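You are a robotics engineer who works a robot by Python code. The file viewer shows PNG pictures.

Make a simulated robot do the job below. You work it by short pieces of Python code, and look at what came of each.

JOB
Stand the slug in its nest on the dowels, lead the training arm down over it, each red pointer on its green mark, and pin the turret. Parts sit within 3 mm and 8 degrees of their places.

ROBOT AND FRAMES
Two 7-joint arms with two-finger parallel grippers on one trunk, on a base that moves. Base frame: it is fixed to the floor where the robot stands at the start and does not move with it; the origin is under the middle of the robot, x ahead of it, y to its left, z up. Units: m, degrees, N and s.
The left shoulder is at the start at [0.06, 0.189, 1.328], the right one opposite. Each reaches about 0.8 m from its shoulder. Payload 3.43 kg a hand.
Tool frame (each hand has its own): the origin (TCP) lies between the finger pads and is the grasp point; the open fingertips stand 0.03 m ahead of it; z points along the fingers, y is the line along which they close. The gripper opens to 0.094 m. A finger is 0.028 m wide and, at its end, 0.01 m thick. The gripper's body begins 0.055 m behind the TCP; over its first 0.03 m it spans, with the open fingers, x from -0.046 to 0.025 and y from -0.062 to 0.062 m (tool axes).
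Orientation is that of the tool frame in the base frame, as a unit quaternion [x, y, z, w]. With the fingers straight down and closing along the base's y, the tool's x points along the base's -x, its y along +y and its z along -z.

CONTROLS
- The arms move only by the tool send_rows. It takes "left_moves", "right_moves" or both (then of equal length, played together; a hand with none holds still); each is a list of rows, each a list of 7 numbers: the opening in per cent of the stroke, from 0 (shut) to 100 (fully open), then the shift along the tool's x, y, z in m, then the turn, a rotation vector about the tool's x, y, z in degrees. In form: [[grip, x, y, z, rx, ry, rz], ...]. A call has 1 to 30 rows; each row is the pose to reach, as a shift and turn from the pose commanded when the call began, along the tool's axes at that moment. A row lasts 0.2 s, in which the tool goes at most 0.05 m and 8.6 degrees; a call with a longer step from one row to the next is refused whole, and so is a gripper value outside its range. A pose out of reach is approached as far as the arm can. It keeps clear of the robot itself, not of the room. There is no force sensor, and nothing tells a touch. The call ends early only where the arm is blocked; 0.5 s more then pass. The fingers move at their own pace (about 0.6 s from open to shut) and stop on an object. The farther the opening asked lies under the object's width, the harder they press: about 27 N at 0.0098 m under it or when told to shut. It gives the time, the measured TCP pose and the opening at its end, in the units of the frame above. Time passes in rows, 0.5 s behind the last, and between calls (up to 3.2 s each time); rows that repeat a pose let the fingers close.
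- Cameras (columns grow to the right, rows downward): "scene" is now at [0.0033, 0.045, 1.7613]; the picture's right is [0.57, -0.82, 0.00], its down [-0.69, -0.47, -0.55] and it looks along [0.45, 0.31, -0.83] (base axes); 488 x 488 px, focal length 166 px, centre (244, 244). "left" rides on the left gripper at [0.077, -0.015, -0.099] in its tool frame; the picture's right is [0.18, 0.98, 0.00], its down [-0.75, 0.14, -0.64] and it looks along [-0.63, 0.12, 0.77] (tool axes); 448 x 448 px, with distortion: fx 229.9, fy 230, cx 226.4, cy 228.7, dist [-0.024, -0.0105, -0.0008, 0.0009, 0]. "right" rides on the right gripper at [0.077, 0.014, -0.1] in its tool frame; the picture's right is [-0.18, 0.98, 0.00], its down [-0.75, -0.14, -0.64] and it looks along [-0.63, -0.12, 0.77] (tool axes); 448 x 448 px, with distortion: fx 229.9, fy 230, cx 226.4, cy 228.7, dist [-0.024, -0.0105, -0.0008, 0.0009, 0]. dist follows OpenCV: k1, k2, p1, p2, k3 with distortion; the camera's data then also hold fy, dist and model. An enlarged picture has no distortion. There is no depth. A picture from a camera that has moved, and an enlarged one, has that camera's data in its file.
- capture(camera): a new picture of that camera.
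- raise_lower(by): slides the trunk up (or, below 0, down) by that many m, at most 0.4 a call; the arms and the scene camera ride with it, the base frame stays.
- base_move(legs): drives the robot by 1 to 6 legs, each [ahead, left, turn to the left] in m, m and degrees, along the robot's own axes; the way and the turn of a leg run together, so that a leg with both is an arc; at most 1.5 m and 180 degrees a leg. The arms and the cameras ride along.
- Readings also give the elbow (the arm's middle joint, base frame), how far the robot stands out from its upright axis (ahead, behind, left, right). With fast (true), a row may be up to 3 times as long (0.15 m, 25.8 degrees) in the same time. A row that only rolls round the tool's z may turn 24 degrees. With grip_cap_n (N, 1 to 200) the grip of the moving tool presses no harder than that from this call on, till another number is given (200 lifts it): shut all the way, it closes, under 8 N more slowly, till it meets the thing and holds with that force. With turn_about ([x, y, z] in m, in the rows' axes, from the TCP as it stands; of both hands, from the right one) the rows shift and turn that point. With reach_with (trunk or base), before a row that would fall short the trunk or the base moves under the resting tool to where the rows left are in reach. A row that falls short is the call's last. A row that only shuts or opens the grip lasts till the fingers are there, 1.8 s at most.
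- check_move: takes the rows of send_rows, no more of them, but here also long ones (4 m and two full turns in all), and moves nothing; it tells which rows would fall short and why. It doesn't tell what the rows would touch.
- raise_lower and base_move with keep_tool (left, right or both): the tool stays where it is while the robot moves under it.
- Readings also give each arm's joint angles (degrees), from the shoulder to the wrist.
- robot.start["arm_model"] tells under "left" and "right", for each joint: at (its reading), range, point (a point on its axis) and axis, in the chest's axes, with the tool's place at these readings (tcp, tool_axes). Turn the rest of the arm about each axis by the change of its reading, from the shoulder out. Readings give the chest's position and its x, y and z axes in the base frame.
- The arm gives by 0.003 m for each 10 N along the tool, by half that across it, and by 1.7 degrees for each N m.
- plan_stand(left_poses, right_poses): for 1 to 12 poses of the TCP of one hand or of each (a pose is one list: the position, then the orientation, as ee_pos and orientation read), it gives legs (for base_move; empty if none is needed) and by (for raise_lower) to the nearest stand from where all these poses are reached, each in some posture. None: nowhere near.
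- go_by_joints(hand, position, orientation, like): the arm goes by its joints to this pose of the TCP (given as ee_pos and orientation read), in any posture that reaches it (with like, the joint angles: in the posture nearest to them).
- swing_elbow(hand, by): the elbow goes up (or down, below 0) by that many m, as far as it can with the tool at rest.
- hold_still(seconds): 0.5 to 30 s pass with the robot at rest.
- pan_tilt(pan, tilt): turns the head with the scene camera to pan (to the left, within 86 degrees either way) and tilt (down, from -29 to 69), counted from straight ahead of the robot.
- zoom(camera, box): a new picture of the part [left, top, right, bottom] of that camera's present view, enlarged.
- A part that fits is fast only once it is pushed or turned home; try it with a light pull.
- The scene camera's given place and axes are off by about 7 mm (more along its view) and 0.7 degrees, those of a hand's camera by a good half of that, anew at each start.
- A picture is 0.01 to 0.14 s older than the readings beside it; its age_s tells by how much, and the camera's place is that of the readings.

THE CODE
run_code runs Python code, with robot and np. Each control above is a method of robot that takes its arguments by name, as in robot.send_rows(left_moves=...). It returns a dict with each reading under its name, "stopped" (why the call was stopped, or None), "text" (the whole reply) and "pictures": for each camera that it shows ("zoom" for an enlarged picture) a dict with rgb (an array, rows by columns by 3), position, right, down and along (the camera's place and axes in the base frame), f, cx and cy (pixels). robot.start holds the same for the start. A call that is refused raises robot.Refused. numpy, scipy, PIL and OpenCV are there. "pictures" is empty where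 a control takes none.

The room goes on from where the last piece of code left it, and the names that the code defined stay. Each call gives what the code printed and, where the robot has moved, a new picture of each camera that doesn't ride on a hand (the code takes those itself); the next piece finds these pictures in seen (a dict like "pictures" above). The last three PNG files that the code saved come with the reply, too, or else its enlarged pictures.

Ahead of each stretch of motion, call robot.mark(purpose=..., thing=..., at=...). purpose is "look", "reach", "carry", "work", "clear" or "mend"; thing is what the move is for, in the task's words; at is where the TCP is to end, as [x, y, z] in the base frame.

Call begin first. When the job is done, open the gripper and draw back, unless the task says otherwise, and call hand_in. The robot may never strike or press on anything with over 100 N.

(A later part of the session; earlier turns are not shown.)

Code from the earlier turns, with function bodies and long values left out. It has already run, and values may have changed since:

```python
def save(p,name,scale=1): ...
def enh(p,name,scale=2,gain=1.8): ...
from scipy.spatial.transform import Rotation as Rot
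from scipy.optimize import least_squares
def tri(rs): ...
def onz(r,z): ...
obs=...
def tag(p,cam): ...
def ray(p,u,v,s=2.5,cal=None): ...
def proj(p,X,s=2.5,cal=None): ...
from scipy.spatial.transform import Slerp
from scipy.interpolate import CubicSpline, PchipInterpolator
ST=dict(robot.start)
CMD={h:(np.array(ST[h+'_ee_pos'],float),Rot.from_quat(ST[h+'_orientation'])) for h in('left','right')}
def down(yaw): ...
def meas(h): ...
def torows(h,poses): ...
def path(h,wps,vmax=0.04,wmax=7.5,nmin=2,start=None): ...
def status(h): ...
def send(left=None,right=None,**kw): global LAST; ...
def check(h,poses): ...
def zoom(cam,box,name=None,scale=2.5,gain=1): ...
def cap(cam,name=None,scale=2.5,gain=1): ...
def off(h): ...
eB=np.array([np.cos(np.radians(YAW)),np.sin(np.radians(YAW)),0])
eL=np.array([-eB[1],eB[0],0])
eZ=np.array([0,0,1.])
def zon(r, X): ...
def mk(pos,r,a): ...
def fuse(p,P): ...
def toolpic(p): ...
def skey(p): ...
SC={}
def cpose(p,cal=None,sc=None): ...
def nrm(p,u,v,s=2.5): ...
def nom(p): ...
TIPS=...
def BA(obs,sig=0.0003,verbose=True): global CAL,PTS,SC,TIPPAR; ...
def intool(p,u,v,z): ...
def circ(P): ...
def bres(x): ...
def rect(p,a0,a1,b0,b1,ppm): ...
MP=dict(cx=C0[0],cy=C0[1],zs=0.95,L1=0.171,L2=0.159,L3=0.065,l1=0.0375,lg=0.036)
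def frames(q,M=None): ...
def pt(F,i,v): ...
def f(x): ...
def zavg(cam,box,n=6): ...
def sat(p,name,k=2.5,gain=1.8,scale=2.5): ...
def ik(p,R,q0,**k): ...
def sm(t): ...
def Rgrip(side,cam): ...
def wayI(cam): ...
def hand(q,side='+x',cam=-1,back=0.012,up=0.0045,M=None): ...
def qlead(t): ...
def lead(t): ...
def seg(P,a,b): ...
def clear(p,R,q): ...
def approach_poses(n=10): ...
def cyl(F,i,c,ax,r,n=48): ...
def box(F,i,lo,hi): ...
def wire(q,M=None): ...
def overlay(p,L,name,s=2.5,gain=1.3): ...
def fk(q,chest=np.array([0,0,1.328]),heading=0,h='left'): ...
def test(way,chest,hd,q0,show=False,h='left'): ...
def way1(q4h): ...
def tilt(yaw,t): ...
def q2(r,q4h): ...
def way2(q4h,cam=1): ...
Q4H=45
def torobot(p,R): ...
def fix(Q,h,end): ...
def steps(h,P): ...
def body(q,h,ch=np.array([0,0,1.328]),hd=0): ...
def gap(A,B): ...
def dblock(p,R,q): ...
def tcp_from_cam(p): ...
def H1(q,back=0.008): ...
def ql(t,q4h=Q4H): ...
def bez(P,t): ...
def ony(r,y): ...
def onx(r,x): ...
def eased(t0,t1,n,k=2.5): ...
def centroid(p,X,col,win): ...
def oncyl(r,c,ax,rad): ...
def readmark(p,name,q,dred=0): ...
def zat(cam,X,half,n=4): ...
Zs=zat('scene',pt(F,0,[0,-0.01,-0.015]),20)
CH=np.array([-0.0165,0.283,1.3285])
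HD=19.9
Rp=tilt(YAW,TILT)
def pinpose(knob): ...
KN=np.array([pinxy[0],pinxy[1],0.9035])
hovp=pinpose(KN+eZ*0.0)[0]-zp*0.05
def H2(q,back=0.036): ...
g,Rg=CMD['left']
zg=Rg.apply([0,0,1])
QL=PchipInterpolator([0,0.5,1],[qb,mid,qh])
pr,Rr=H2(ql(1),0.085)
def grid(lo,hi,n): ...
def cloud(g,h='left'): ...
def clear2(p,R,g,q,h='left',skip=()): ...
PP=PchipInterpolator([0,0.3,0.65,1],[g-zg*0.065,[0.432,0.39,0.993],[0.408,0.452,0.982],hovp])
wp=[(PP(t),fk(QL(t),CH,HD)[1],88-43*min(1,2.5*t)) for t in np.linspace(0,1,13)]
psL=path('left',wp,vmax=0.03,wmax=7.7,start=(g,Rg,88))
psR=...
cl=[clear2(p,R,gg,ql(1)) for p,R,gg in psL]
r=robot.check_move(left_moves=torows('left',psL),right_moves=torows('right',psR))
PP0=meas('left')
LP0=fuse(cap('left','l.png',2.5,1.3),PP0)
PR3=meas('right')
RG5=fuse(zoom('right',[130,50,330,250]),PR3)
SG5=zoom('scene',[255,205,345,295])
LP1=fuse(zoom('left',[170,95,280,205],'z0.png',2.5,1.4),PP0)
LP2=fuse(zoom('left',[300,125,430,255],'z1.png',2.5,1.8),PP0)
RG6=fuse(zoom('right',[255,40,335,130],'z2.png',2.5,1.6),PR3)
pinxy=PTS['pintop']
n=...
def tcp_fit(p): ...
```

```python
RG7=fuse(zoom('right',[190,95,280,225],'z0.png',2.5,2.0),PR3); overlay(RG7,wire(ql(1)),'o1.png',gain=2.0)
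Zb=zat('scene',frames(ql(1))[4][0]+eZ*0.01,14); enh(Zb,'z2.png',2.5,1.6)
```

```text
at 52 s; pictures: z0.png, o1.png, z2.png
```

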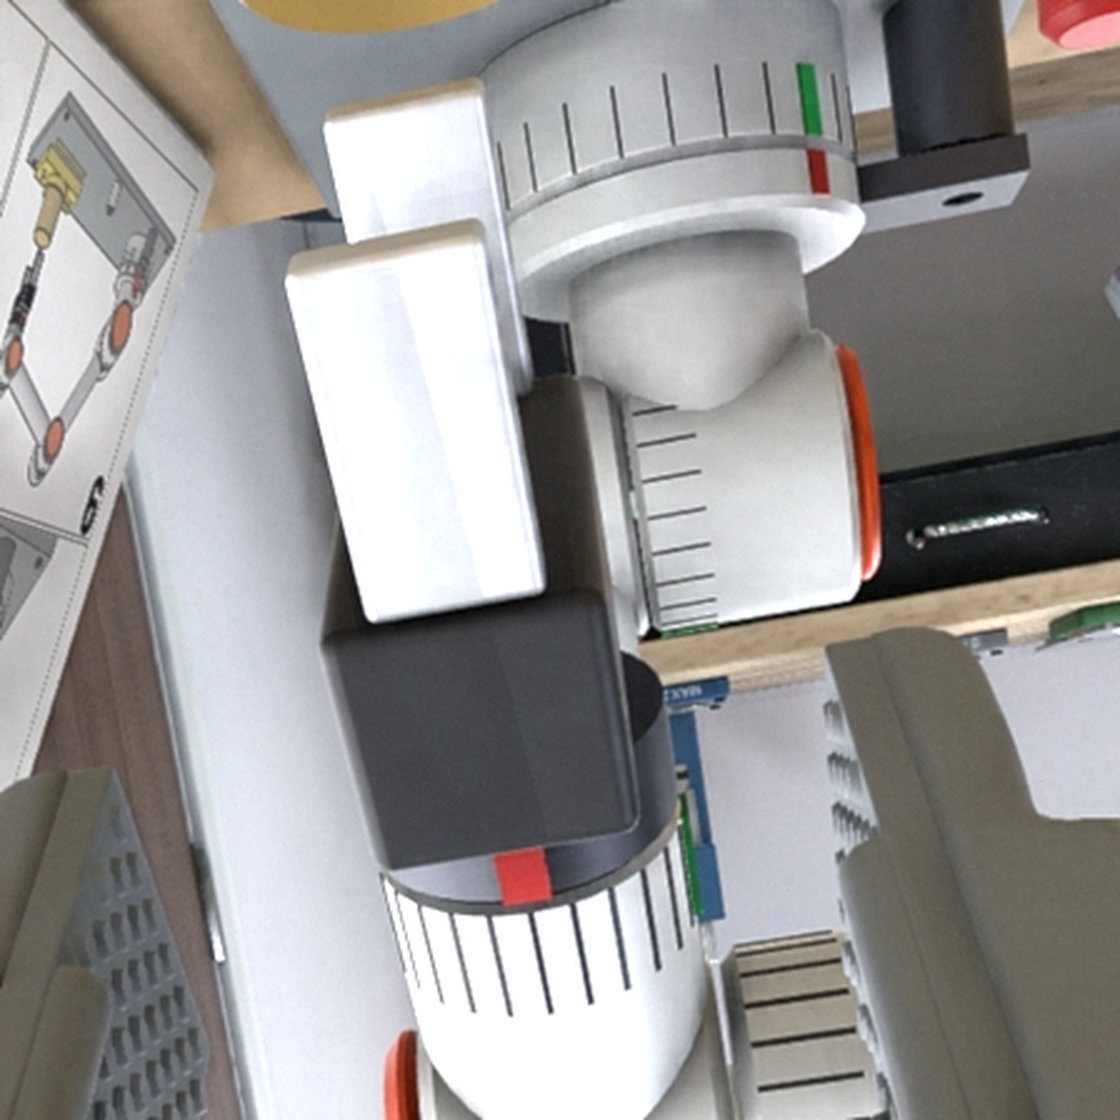

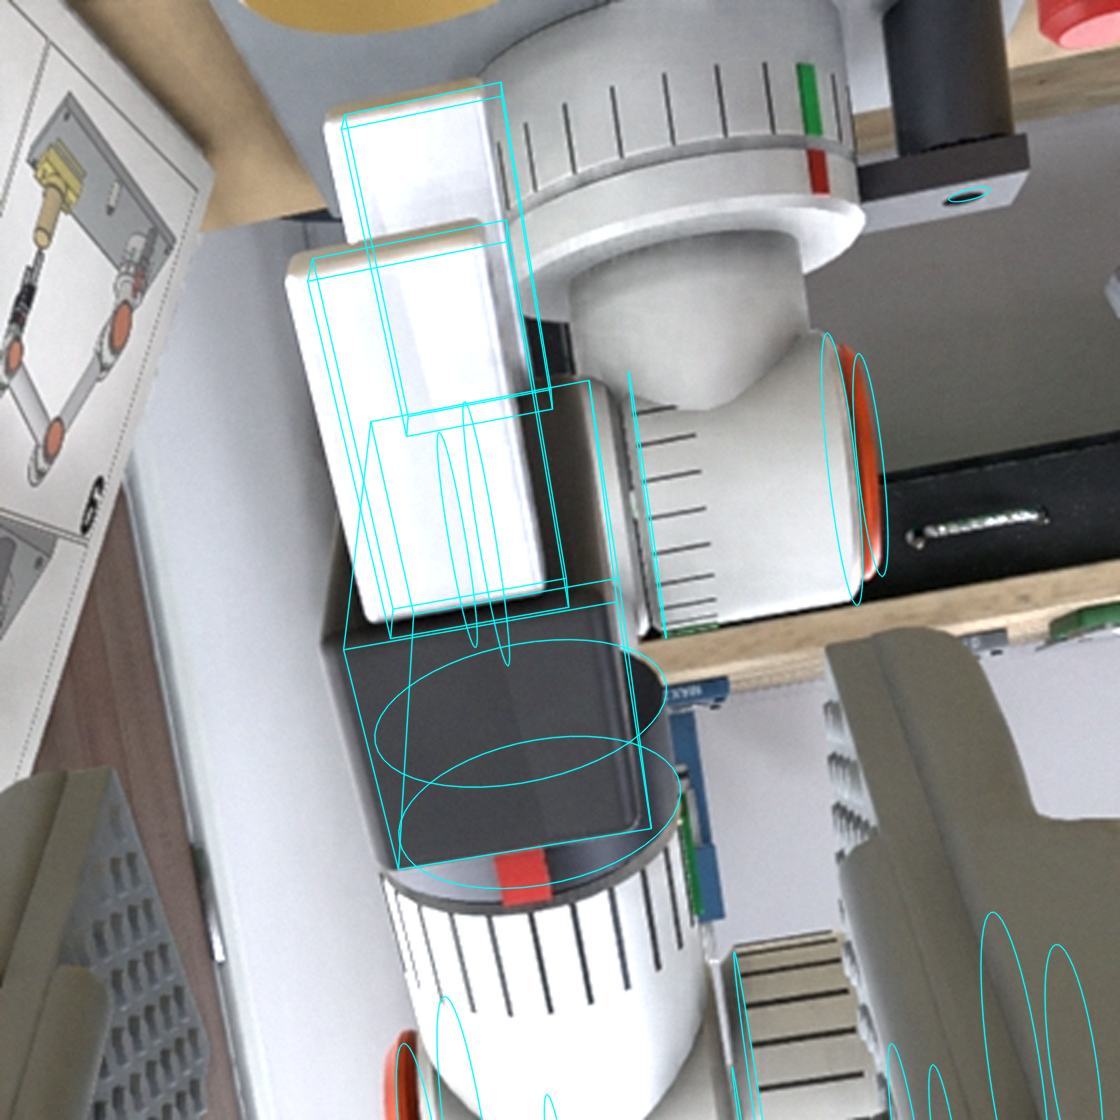

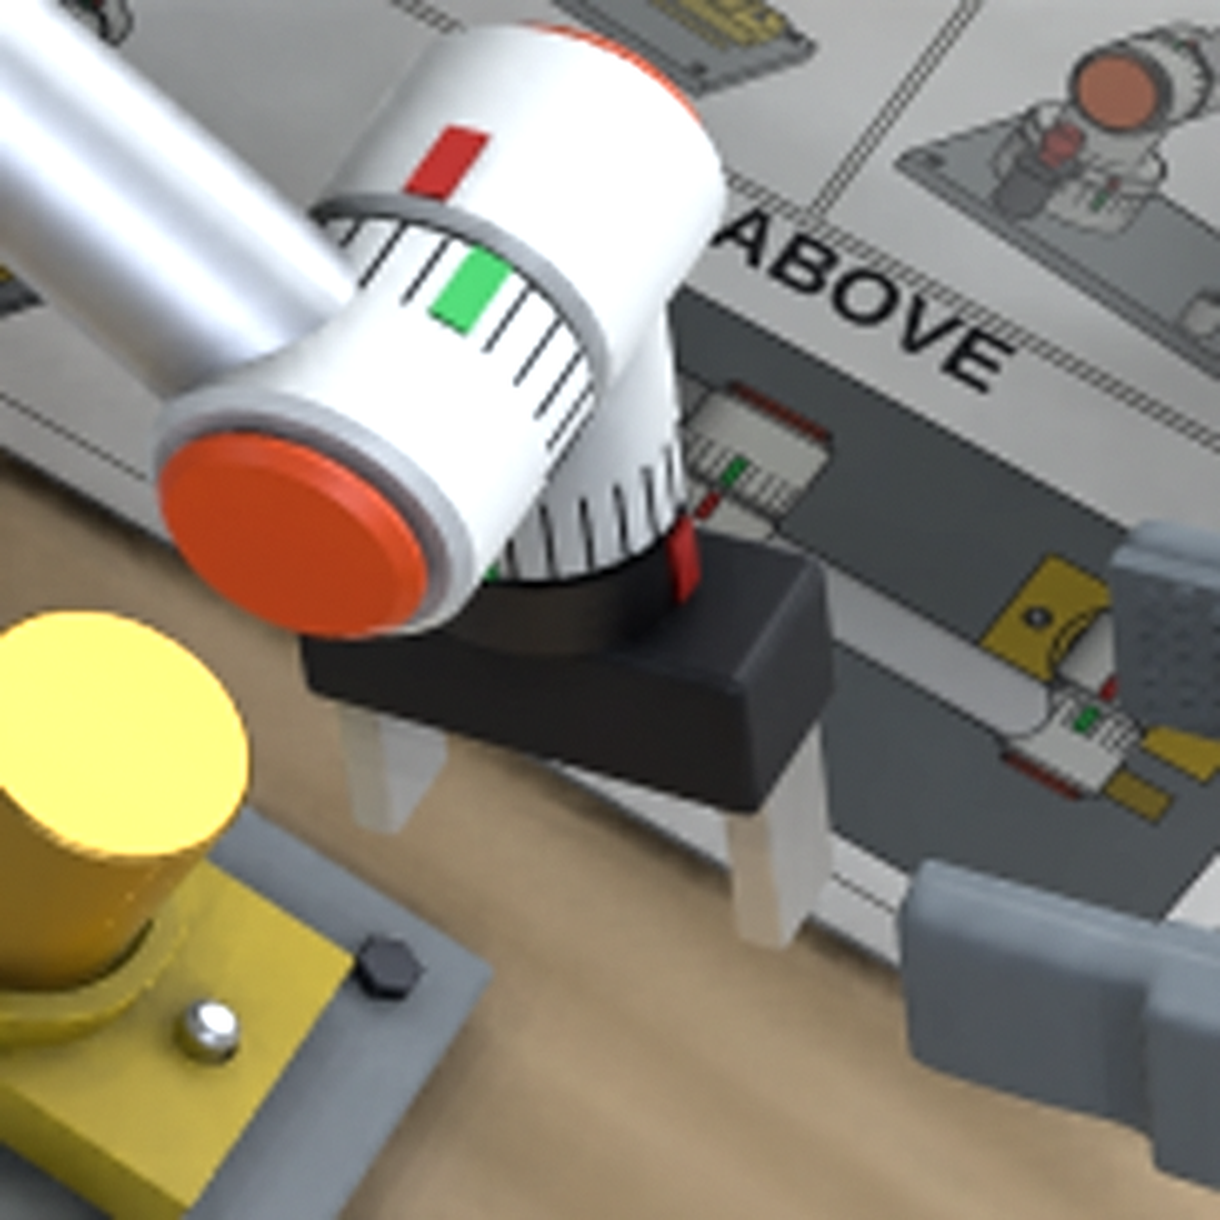

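```python
MP['lg']=0.0368
OFF={'left':np.array([0.0015,0.0006,-0.0006]),'right':np.array([0.0004,-0.0002,0.0])}
KN=np.array([pinxy[0],pinxy[1],0.904])
gl=pinpose(KN)[0]-OFF['left']; gr,Rr=H2(ql(1)); gr=gr-OFF['right']
ts=eased(0,1,5)
psL=[(CMD['left'][0]+(gl-CMD['left'][0])*t,Rp,45-8*t) for t in ts]+[(gl,Rp,0)]
psR=[(CMD['right'][0]+(gr-CMD['right'][0])*t,Rr,55-10*t) for t in ts]+[(gr,Rr,0)]
print(clear2(gl,Rp,30,ql(1),skip=('pin','bench')),clear2(gr,Rr,45,ql(1),'right'))
robot.mark(purpose='reach',thing='pin and training arm',at=[float(x) for x in gl])
send(left=psL,right=psR)
PP1=meas('left'); LP3=fuse(zoom('left',[170,120,290,240],'z0.png',2.5,1.6),PP1)
PR4=meas('right'); RG8=fuse(zoom('right',[150,100,320,270],'z1.png',2.5,2.0),PR4)
RG9=fuse(zoom('right',[275,65,365,155],'z2.png',2.5,1.6),PR4)
```

```text
('sh', 0.057) ('blk', 0.009)
left pos [0.4168 0.5064 0.9244] err mm [0.5 2.7 0.8] rot err [0.01 0.12 0.03] w 0.0188 j [-18.9, 48.5, 53.4, 66.0, 22.4, -13.3, -10.8] elbow [0.2407, 0.4862, 1.371]
right pos [0.5663 0.3566 1.0151] err mm [ 0.4 -0.3 -0.2] rot err [ 0.11  0.26 -0.26] w 0.0255 j [13.2, 83.2, 5.8, 54.4, -113.6, -70.0, 39.2] elbow [0.4162, 0.1628, 1.3169]
t 54.3 stopped None chest [-0.0158, 0.2817, 1.3299]
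at 54 s; pictures: scene, z0.png, z1.png, z2.png
```

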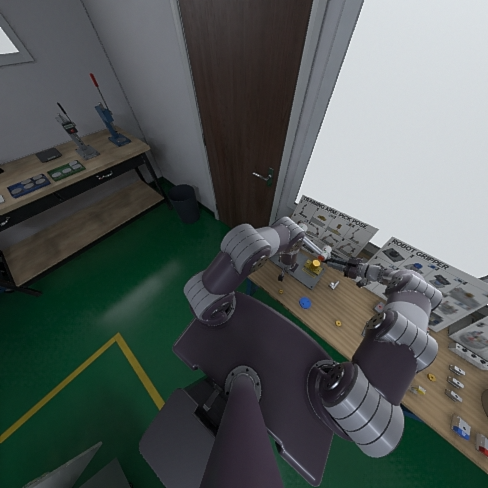

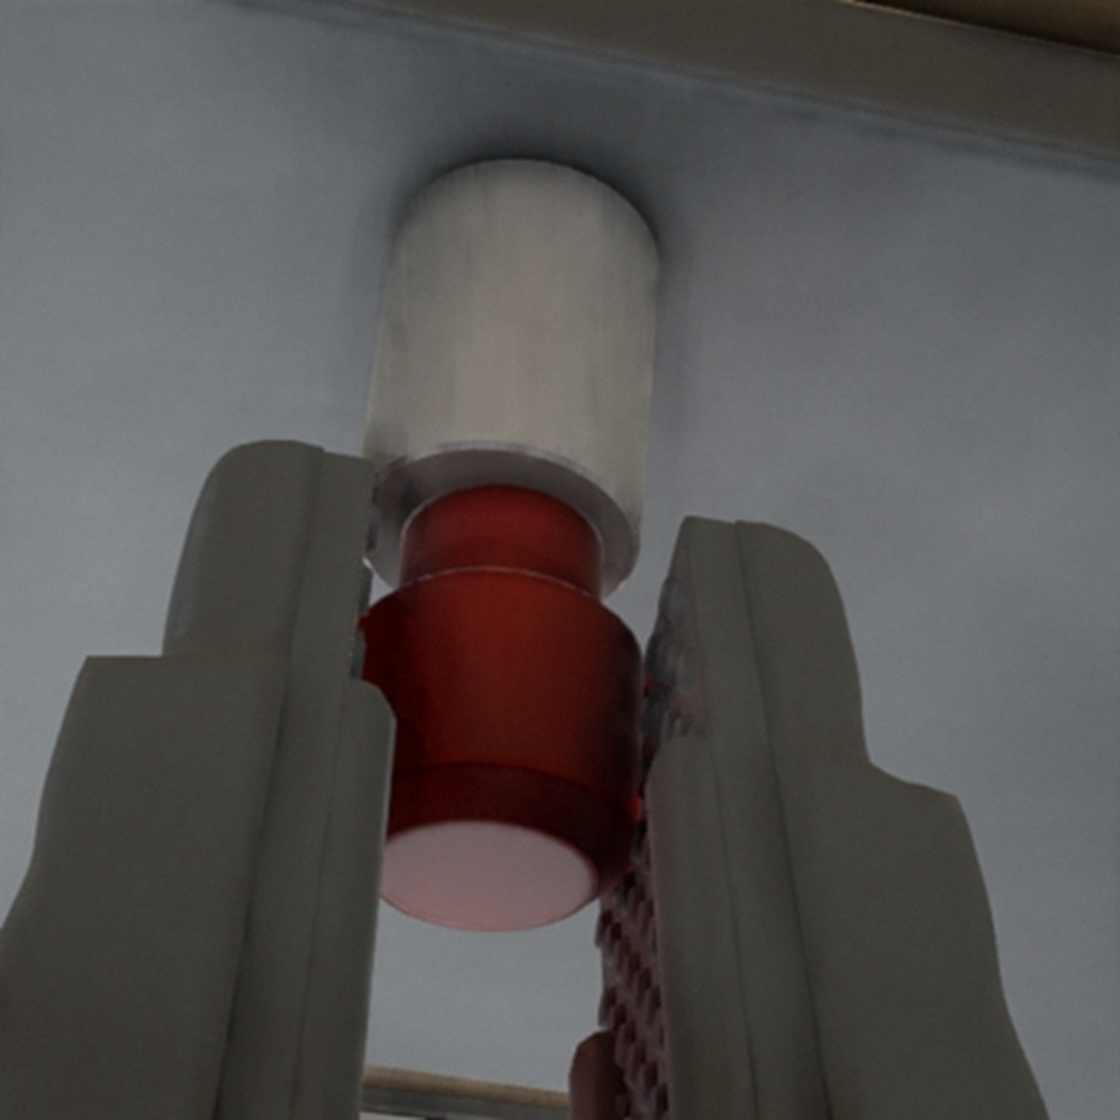

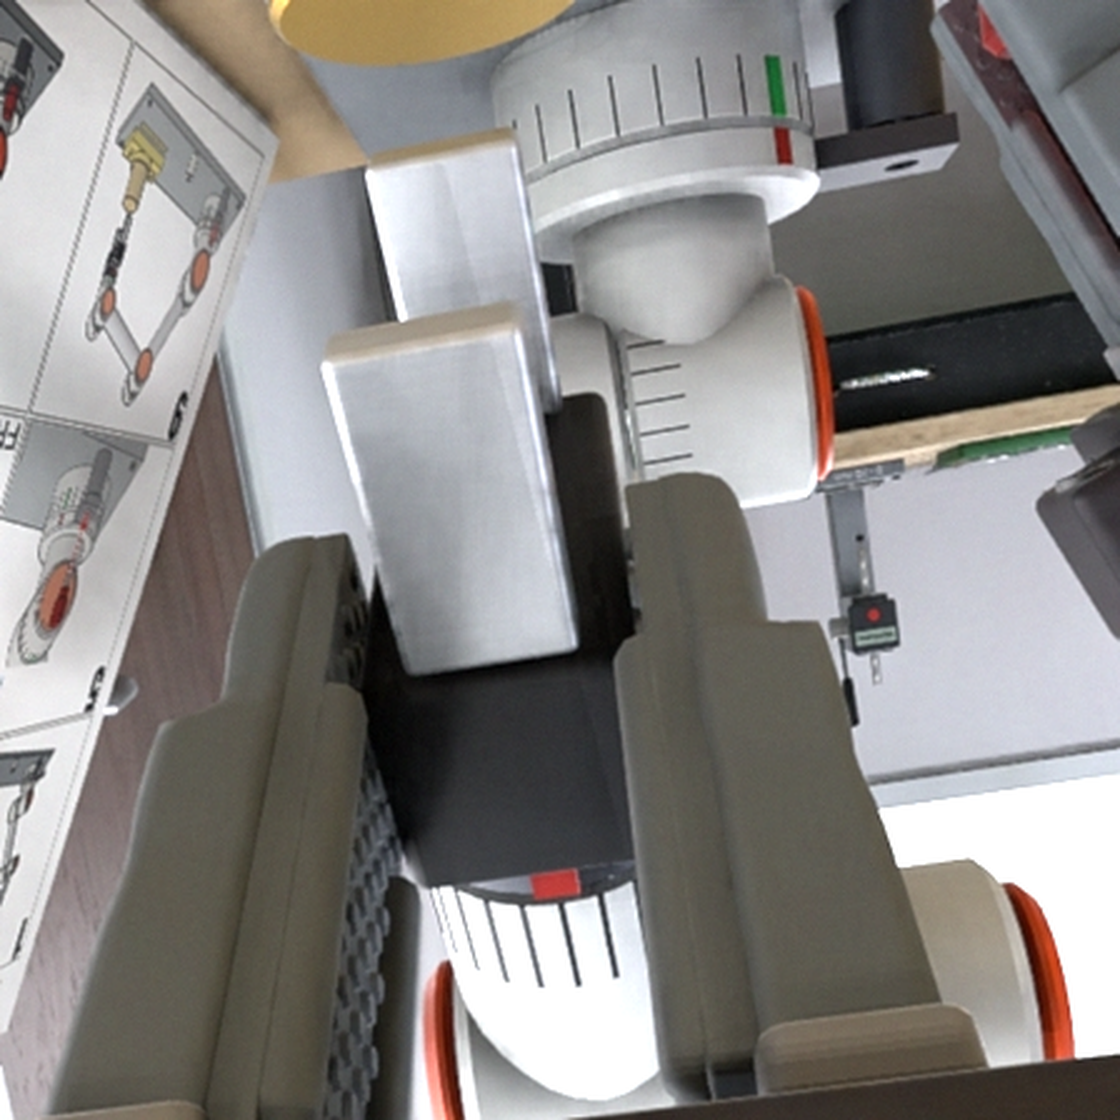

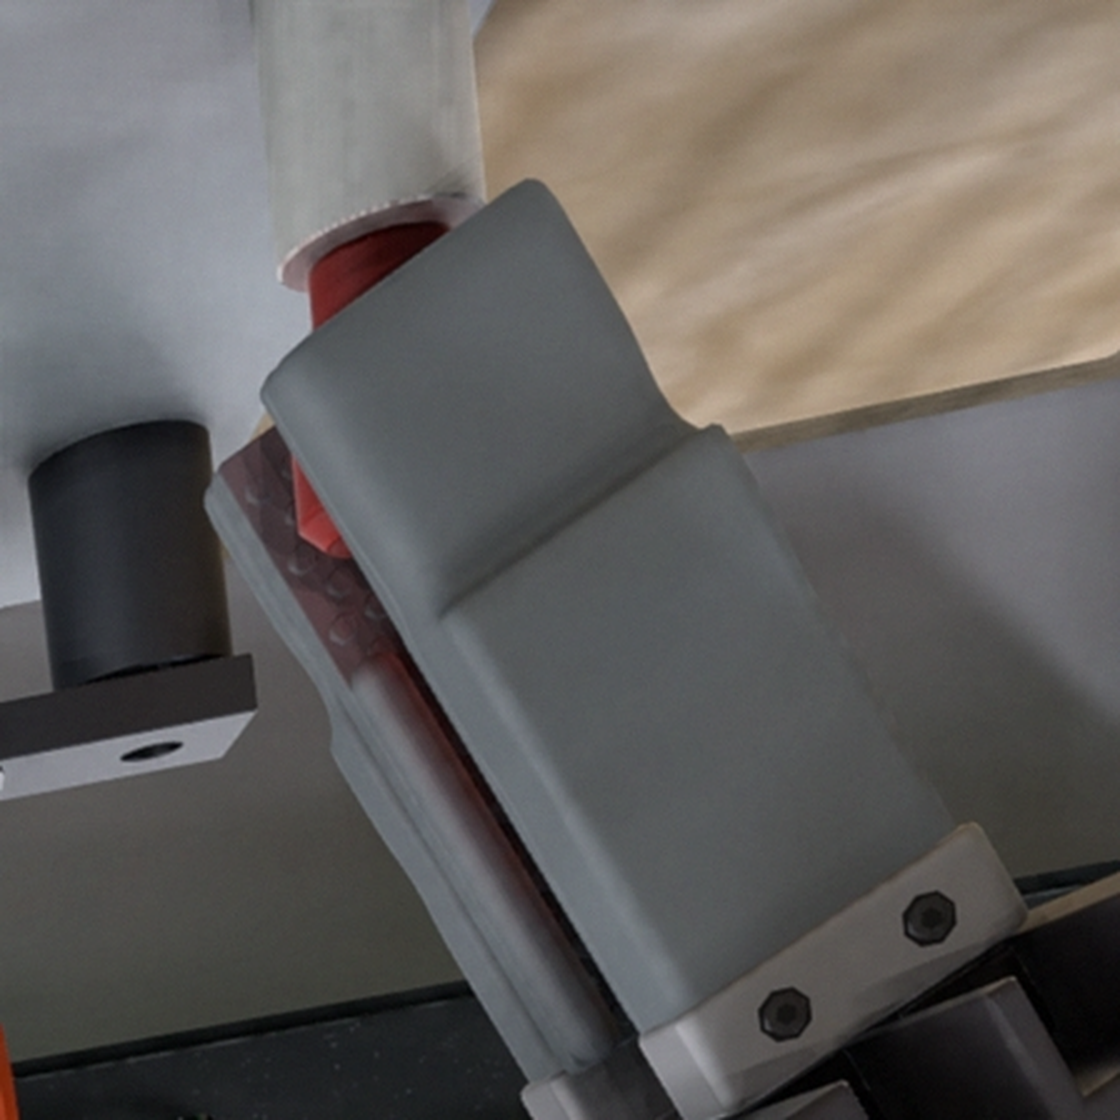

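```python
def q2(r): return [0,30,75,Q4H+(75-Q4H)*sm((r-30)/75),min(r,90) if r<75 else 90-15*(1-min(1,(r-75)/30))**2]
lug=PTS['lug']
pl0=CMD['left'][0].copy(); PL0=pl0.copy()
hv=pl0+(lug-pinxy)*[1,1,0]+eZ*0.053
psL=path('left',[(pl0+eZ*0.02,Rp,0),(pl0+eZ*0.04,Rp,0),(pl0+eZ*0.058+(hv-pl0)*[0.25,0.25,0],Rp,0),(hv,Rp,0)],vmax=0.016)
n=20
psR=[(H2(q2(r))[0]-OFF['right'],H2(q2(r))[1],0) for r in eased(0,105,n)]
print(len(psL),steps('right',[a[:2] for a in psR]))
psL=psL+[psL[-1]]*(n-len(psL))
qa_=np.array(ST['left_joint angles']); qb_=np.array(ST['right_joint angles'])
for (p,R,_),(p2,R2,_),r in list(zip(psL,psR,eased(0,105,n)))[1::2]:
    qa_,e=ik(p,R,qa_,chest=CH,heading=HD); qb_,e2=ik(p2,R2,qb_,chest=CH,heading=HD,h='right')
    print(p,clear2(p,R,20,q2(r),skip=('pin','bench')),clear2(p2,R2,27,q2(r),'right',skip=('blk',)),round(gap(p+R.apply(cloud(20)),p2+R2.apply(cloud(27,'right'))),3),round(gap(body(qa_,'left',CH,HD),body(qb_,'right',CH,HD)),3),np.round(qb_))
r=robot.check_move(left_moves=torows('left',psL),right_moves=torows('right',psR)); print(r['text'])
```

```text
13 (np.float64(0.007865035271861175), np.float64(6.650095089624468))
[0.4163 0.5037 0.942 ] ('el', 0.059) ('wr', 0.04) 0.115 0.22 [  13.   77.   11.   63. -105.  -64.   29.]
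[0.4156 0.5069 0.9698] ('el', 0.046) ('wr', 0.04) 0.116 0.21 [ 13.  69.  20.  72. -86. -58.  12.]
[0.4089 0.5377 0.9816] ('el', 0.04) ('wr', 0.04) 0.138 0.23 [ 11.  63.  28.  78. -66. -59.  -5.]
[0.4028 0.5661 0.9814] ('sh', 0.019) ('wr', 0.04) 0.153 0.249 [  8.  62.  34.  80. -47. -67. -17.]
[0.3963 0.5959 0.9802] ('sh', 0.013) ('wr', 0.04) 0.161 0.267 [  2.  65.  38.  79. -30. -78. -20.]
[0.3902 0.6242 0.9775] ('sh', 0.013) ('bench', 0.028) 0.165 0.281 [ -6.  70.  40.  75. -12. -88. -17.]
[0.3888 0.6306 0.9766] ('sh', 0.013) ('bench', 0.015) 0.145 0.272 [-17.  75.  39.  71.   9. -92.  -9.]
[0.3888 0.6306 0.9766] ('sh', 0.013) ('bench', 0.011) 0.124 0.254 [-25.  78.  38.  66.  26. -91.  -4.]
[0.3888 0.6306 0.9766] ('sh', 0.013) ('bench', 0.012) 0.11 0.242 [-29.  80.  36.  64.  34. -90.  -1.]
[0.3888 0.6306 0.9766] ('sh', 0.013) ('bench', 0.012) 0.107 0.239 [-29.  80.  36.  63.  36. -89.  -1.]
every row is in reach
at 54 s; pictures: scene
```

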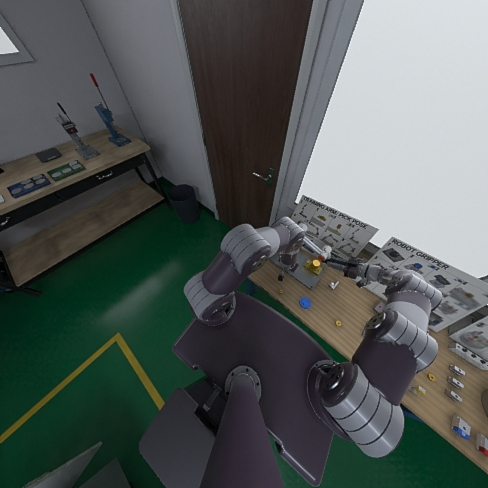

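```python
QT=[0,30,75,75,90]
robot.mark(purpose='work',thing='training arm',at=[float(x) for x in H2(QT)[0]])
send(left=psL,right=psR)
PP2=meas('left'); LP4=fuse(zoom('left',[160,60,320,220],'z0.png',2.5,1.6),PP2)
PR5=meas('right'); RH0_=fuse(zoom('right',[130,60,330,260]),PR5); overlay(RH0_,wire(QT),'o1.png',gain=1.8)
SH0=zoom('scene',[255,205,345,295]); overlay(SH0,wire(QT),'o2.png')
```

```text
left pos [0.3907 0.6311 0.9761] err mm [ 1.9  0.5 -0.5] rot err [0.24 0.03 0.08] w 0.0185 j [1.6, 35.3, 57.7, 71.1, -20.2, -9.7, 12.2] elbow [0.2049, 0.5729, 1.4141]
right pos [0.516  0.4161 0.9871] err mm [ 0.6  1.1 -0.3] rot err [ 0.12  0.34 -0.33] w 0.0255 j [-29.1, 79.8, 33.7, 66.3, 36.1, -89.7, 0.0] elbow [0.2921, 0.3434, 1.2585]
t 59.3 stopped None chest [-0.0174, 0.2835, 1.3252]
at 59 s; pictures: scene, z0.png, o1.png, o2.png
```

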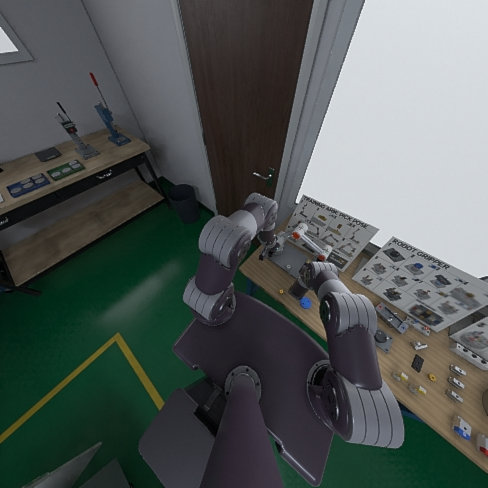

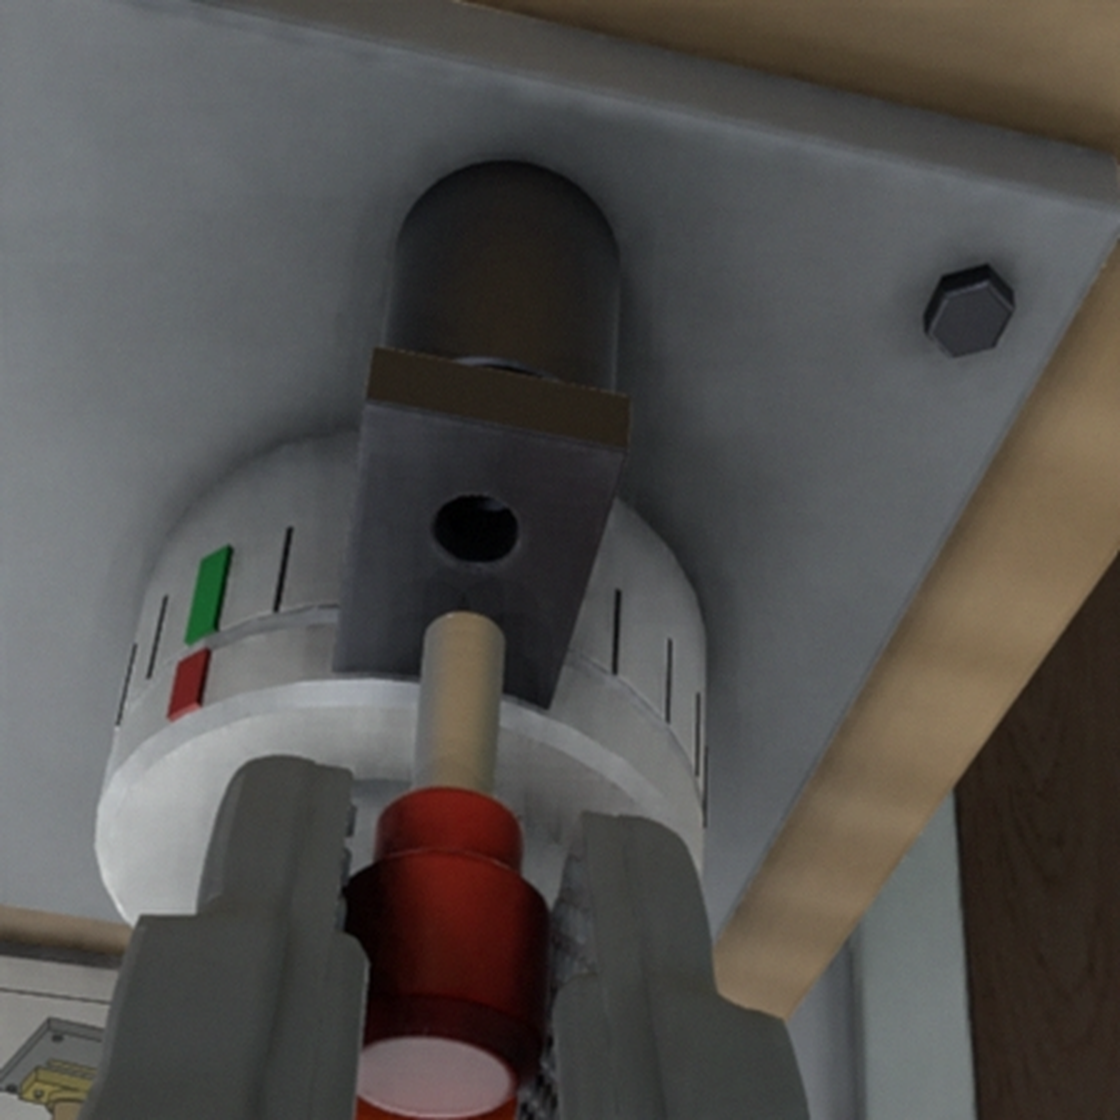

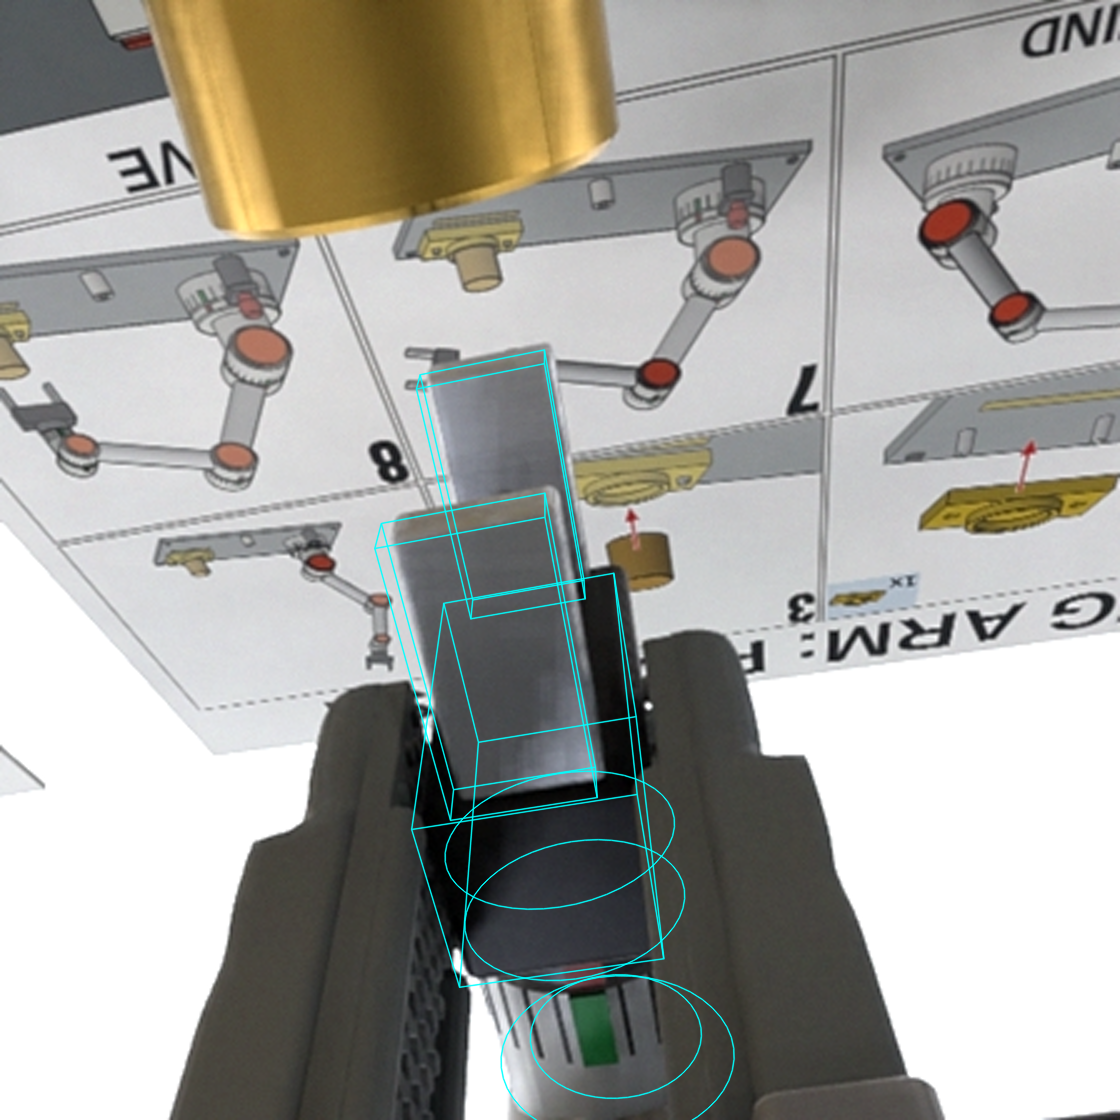

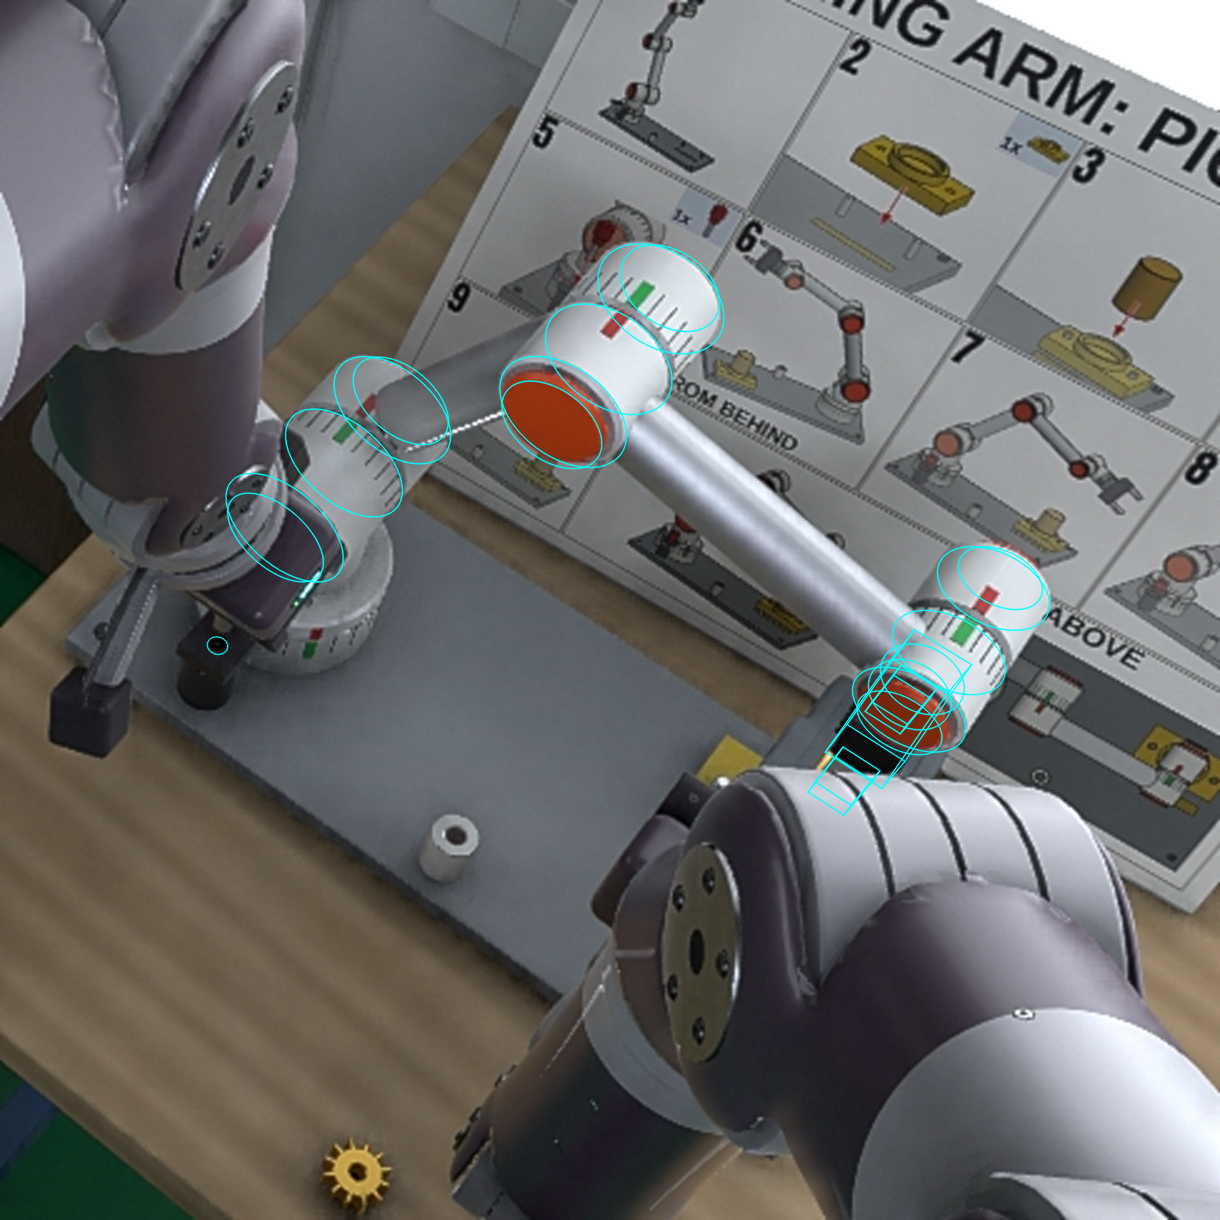

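```python
F=frames(QT)
Zs=zat('scene',pt(F,0,[0,0.018,0.03]),14); Ze=zat('scene',pt(F,2,[0,0.018,0]),14); Zw=zat('scene',pt(F,3,[0,0.018,0]),14)
readmark(Zs,'shoulder',QT); readmark(Ze,'elbow',QT); readmark(Zw,'wrist',QT)
enh(Zw,'z0.png',2.5,1.2)
RR0=fuse(zoom('right',[205,205,275,275],'z1.png',2.5,2.0),PR5)
LP5=fuse(zoom('left',[180,105,260,185],'z2.png',2.5,2.6),PP2)
```

```text
shoulder green -1.4 red -2.3  red-green -0.84 l 0.0091 0.0262
elbow green -3.6 red -3.3  red-green 0.29 l 0.0278 0.0099
wrist green -1.4 red -1.3  red-green 0.03 l 0.0117 0.0286
at 59 s; pictures: z0.png, z1.png, z2.png
```

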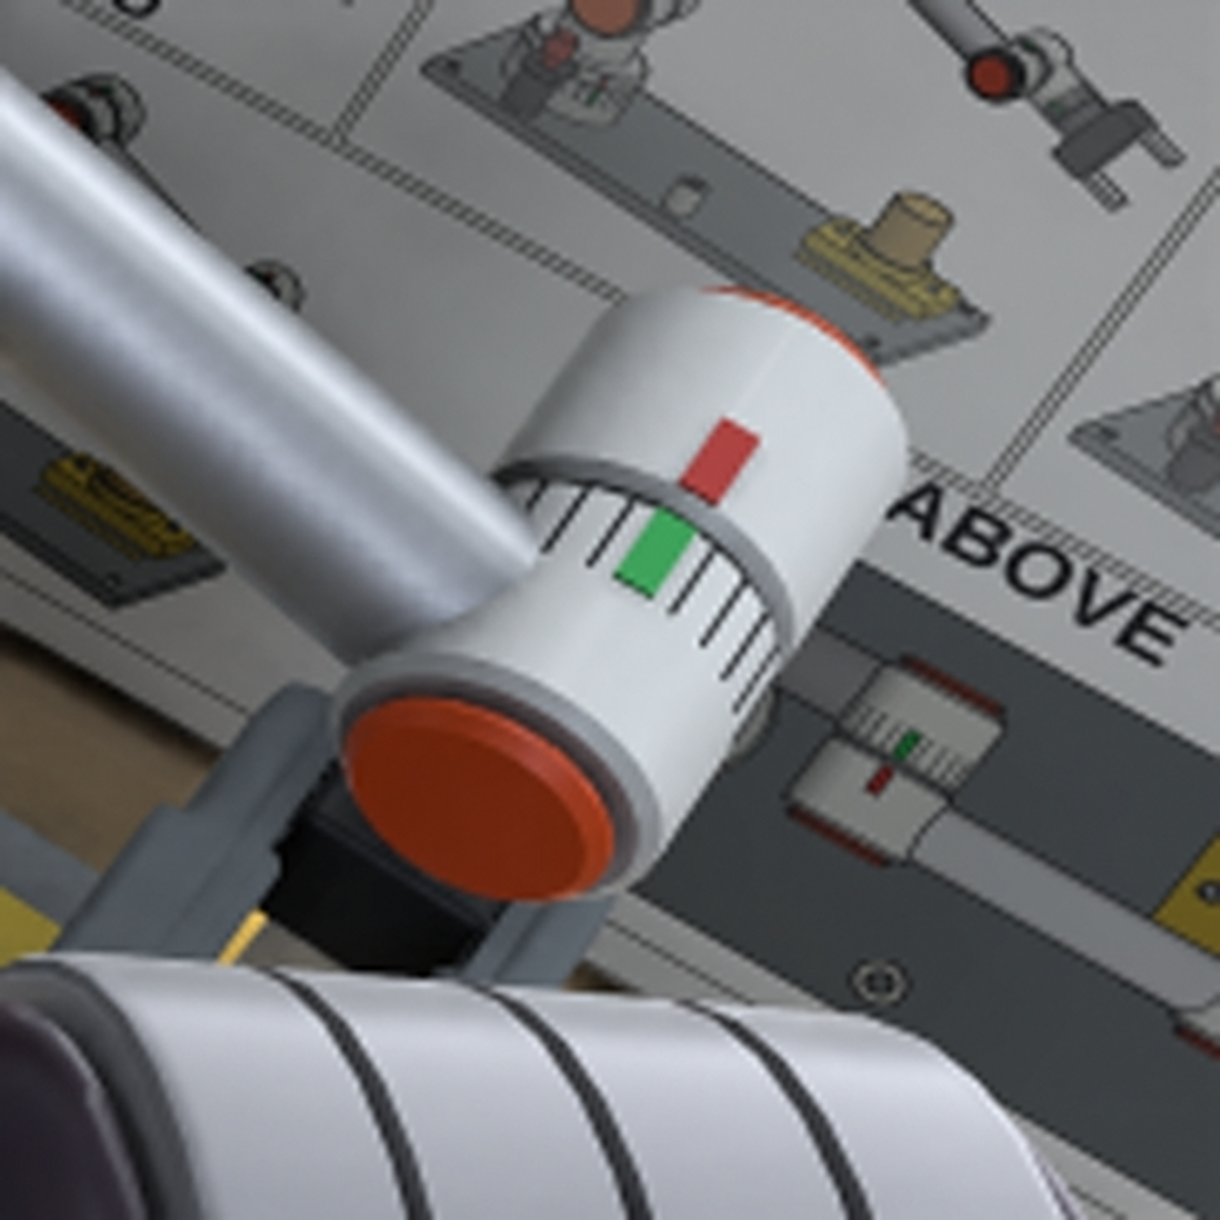

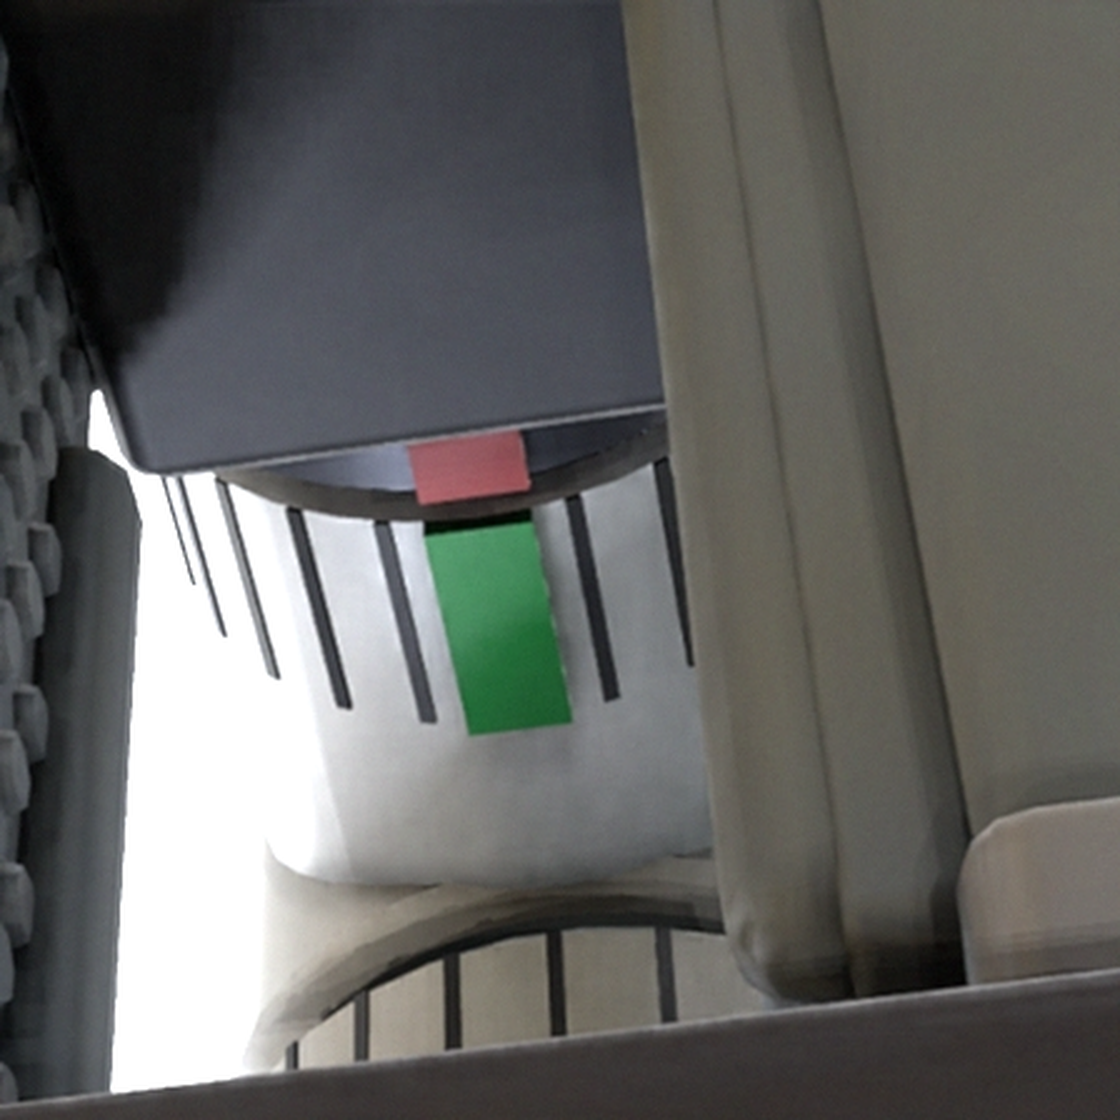

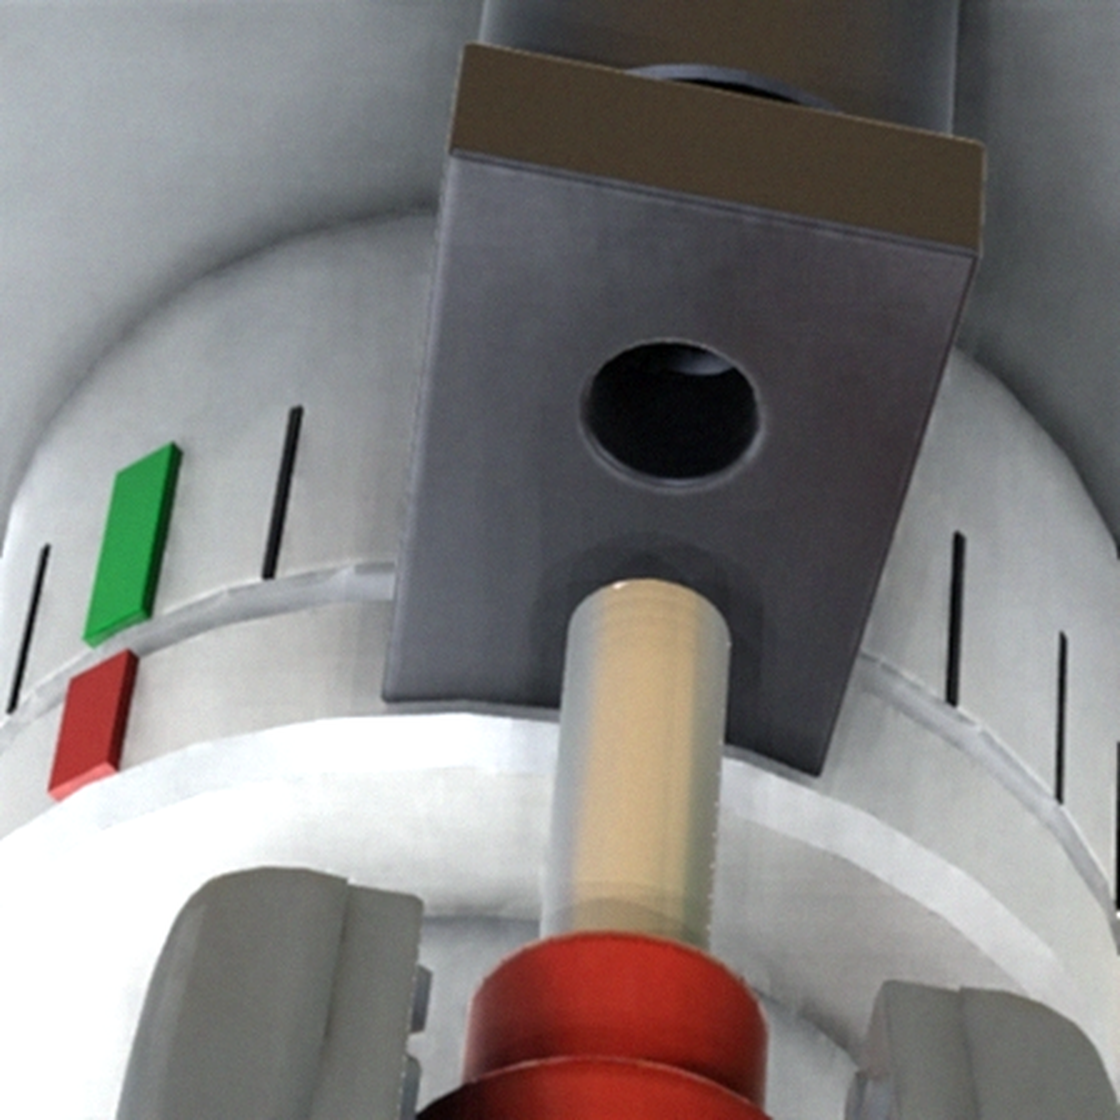

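```python
Cc=np.array([MP['cx'],MP['cy'],0.88])
def tang(p,u,v):
    Y=oncyl(ray(p,u,v),Cc,eZ,0.0432)-Cc; return np.degrees(np.arctan2(Y[1],Y[0]))
print('before',tang(LP2,160,673)-tang(LP2,149,573))
g_=[tang(LP5,*uv) for uv in[(118,472),(175,441),(84,636),(146,608)]]; r_=[tang(LP5,*uv) for uv in[(70,678),(130,650),(49,790),(110,760)]]
print('now',g_,r_,np.mean(r_)-np.mean(g_))
# pin in the grip, before and now
def fitcirc(p,pts,r,c0,ax):
    T=toolpic(p); R=[ray(T,*uv) for uv in pts]
    def f(c): return [np.linalg.norm(o+d*((c-o)@ax)/(d@ax)-c)-r for o,d in R]
    s=least_squares(f,c0,x_scale=1e-3); return s.x,np.abs(s.fun).max()
def dirs(p,u,v): d=ray(toolpic(p),u,v)[1]; return d/d[2]
print('knob top',dirs(LP3,487,876),dirs(LP4,436,1077)); print('neck low',dirs(LP3,503,484),dirs(LP4,449,787))
up=Rp.inv().apply(eZ); print('up in tool',up)
T5=toolpic(LP5)
mid=lambda a,b:(lambda d:d/np.linalg.norm(d))(ray(T5,*a)[1]+ray(T5,*b)[1])
d1=mid((568,630),(730,650)); d2=mid((541,930),(711,948)); nrm_=np.cross(d1,d2); nrm_/=np.linalg.norm(nrm_); print('side lean',np.degrees(np.arcsin(nrm_@up)))
o=ray(T5,0,0)[0]
hole=onz(ray(LP5,671,416),0.9019); print('hole',hole,PTS['lug'])
pf,Rf=tcp_fit(LP5); print('tcp',pf-CMD['left'][0])
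# pin's axis from the grasp: holder seen in the same picture
pg_,Rg_=tcp_fit(LP3)
ht=[onz(ray(LP3,*uv),0.8866) for uv in[(505,442),(372,490),(363,535),(640,545),(625,495),(570,452),(430,452)]]; c,rr=circ(ht); print('holder',c,rr,pinxy)
nk=[onz(ray(LP3,*uv),0.8870) for uv in[(503,484),(402,540),(603,555),(430,502),(575,508)]]; c2,rr=circ(nk); print('neck',c2,rr)
kt=[onz(ray(LP3,*uv),0.9128) for uv in[(487,821),(487,930),(595,882),(384,868),(420,828),(560,840)]]; c3,rr=circ(kt); print('top',c3,rr)
neckT=Rg_.inv().apply(np.r_[c2,0.887]-pg_); neck=pf+Rf.apply(neckT); print('neck now',neck,'to hole (B,L)',(hole-neck)@eB,(hole-neck)@eL,hole[2]-neck[2])
nk=[onz(ray(LP5,*uv),neck[2]) for uv in[(618,931),(467,1020),(768,1035),(500,970),(720,962)]]; print('neck seen',circ(nk))
for z in(0.914,0.917,0.92): print('tip',z,circ([onz(ray(LP5,*uv),z) for uv in[(645,579),(568,635),(730,650),(585,600),(705,600)]]))
```

```text
before 0.04829170257407611
now [np.float64(-122.36416083000262), np.float64(-128.34765658810005), np.float64(-122.22974947568053), np.float64(-128.66134211469878)] [np.float64(-121.5403000229952), np.float64(-127.81573540226039), np.float64(-121.7369507400925), np.float64(-127.93589310883924)] 0.6435074335736743
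knob top [-0.7263  0.1124  1.    ] [-0.726   0.1127  1.    ]
neck low [-0.4824  0.0774  1.    ] [-0.482   0.0785  1.    ]
up in tool [-0.4226  0.     -0.9063]
side lean 1.276786854127775
hole [0.4    0.633  0.9019] [0.399  0.6333 0.9019]
tcp [ 0.0017  0.0009 -0.0008]
holder [0.4274 0.5079] 0.009806758328951785 [0.4264 0.5063 0.9124]
neck [0.4285 0.5084] 0.007086899609014947
top [0.429  0.5099] 0.00718413719086482
neck now [0.4026 0.6342 0.9389] to hole (B,L) -0.002746102808683944 -0.0005352050284739882 -0.036992295947383735
neck seen (array([0.4023, 0.6344]), np.float64(0.007064813567813672))
tip 0.914 (array([0.4031, 0.6341]), np.float64(0.0041187353095552956))
tip 0.917 (array([0.4002, 0.6331]), np.float64(0.004014215070624874))
tip 0.92 (array([0.3972, 0.6321]), np.float64(0.003909694831744669))
at 59 s; pictures: none, as the robot has not moved
```

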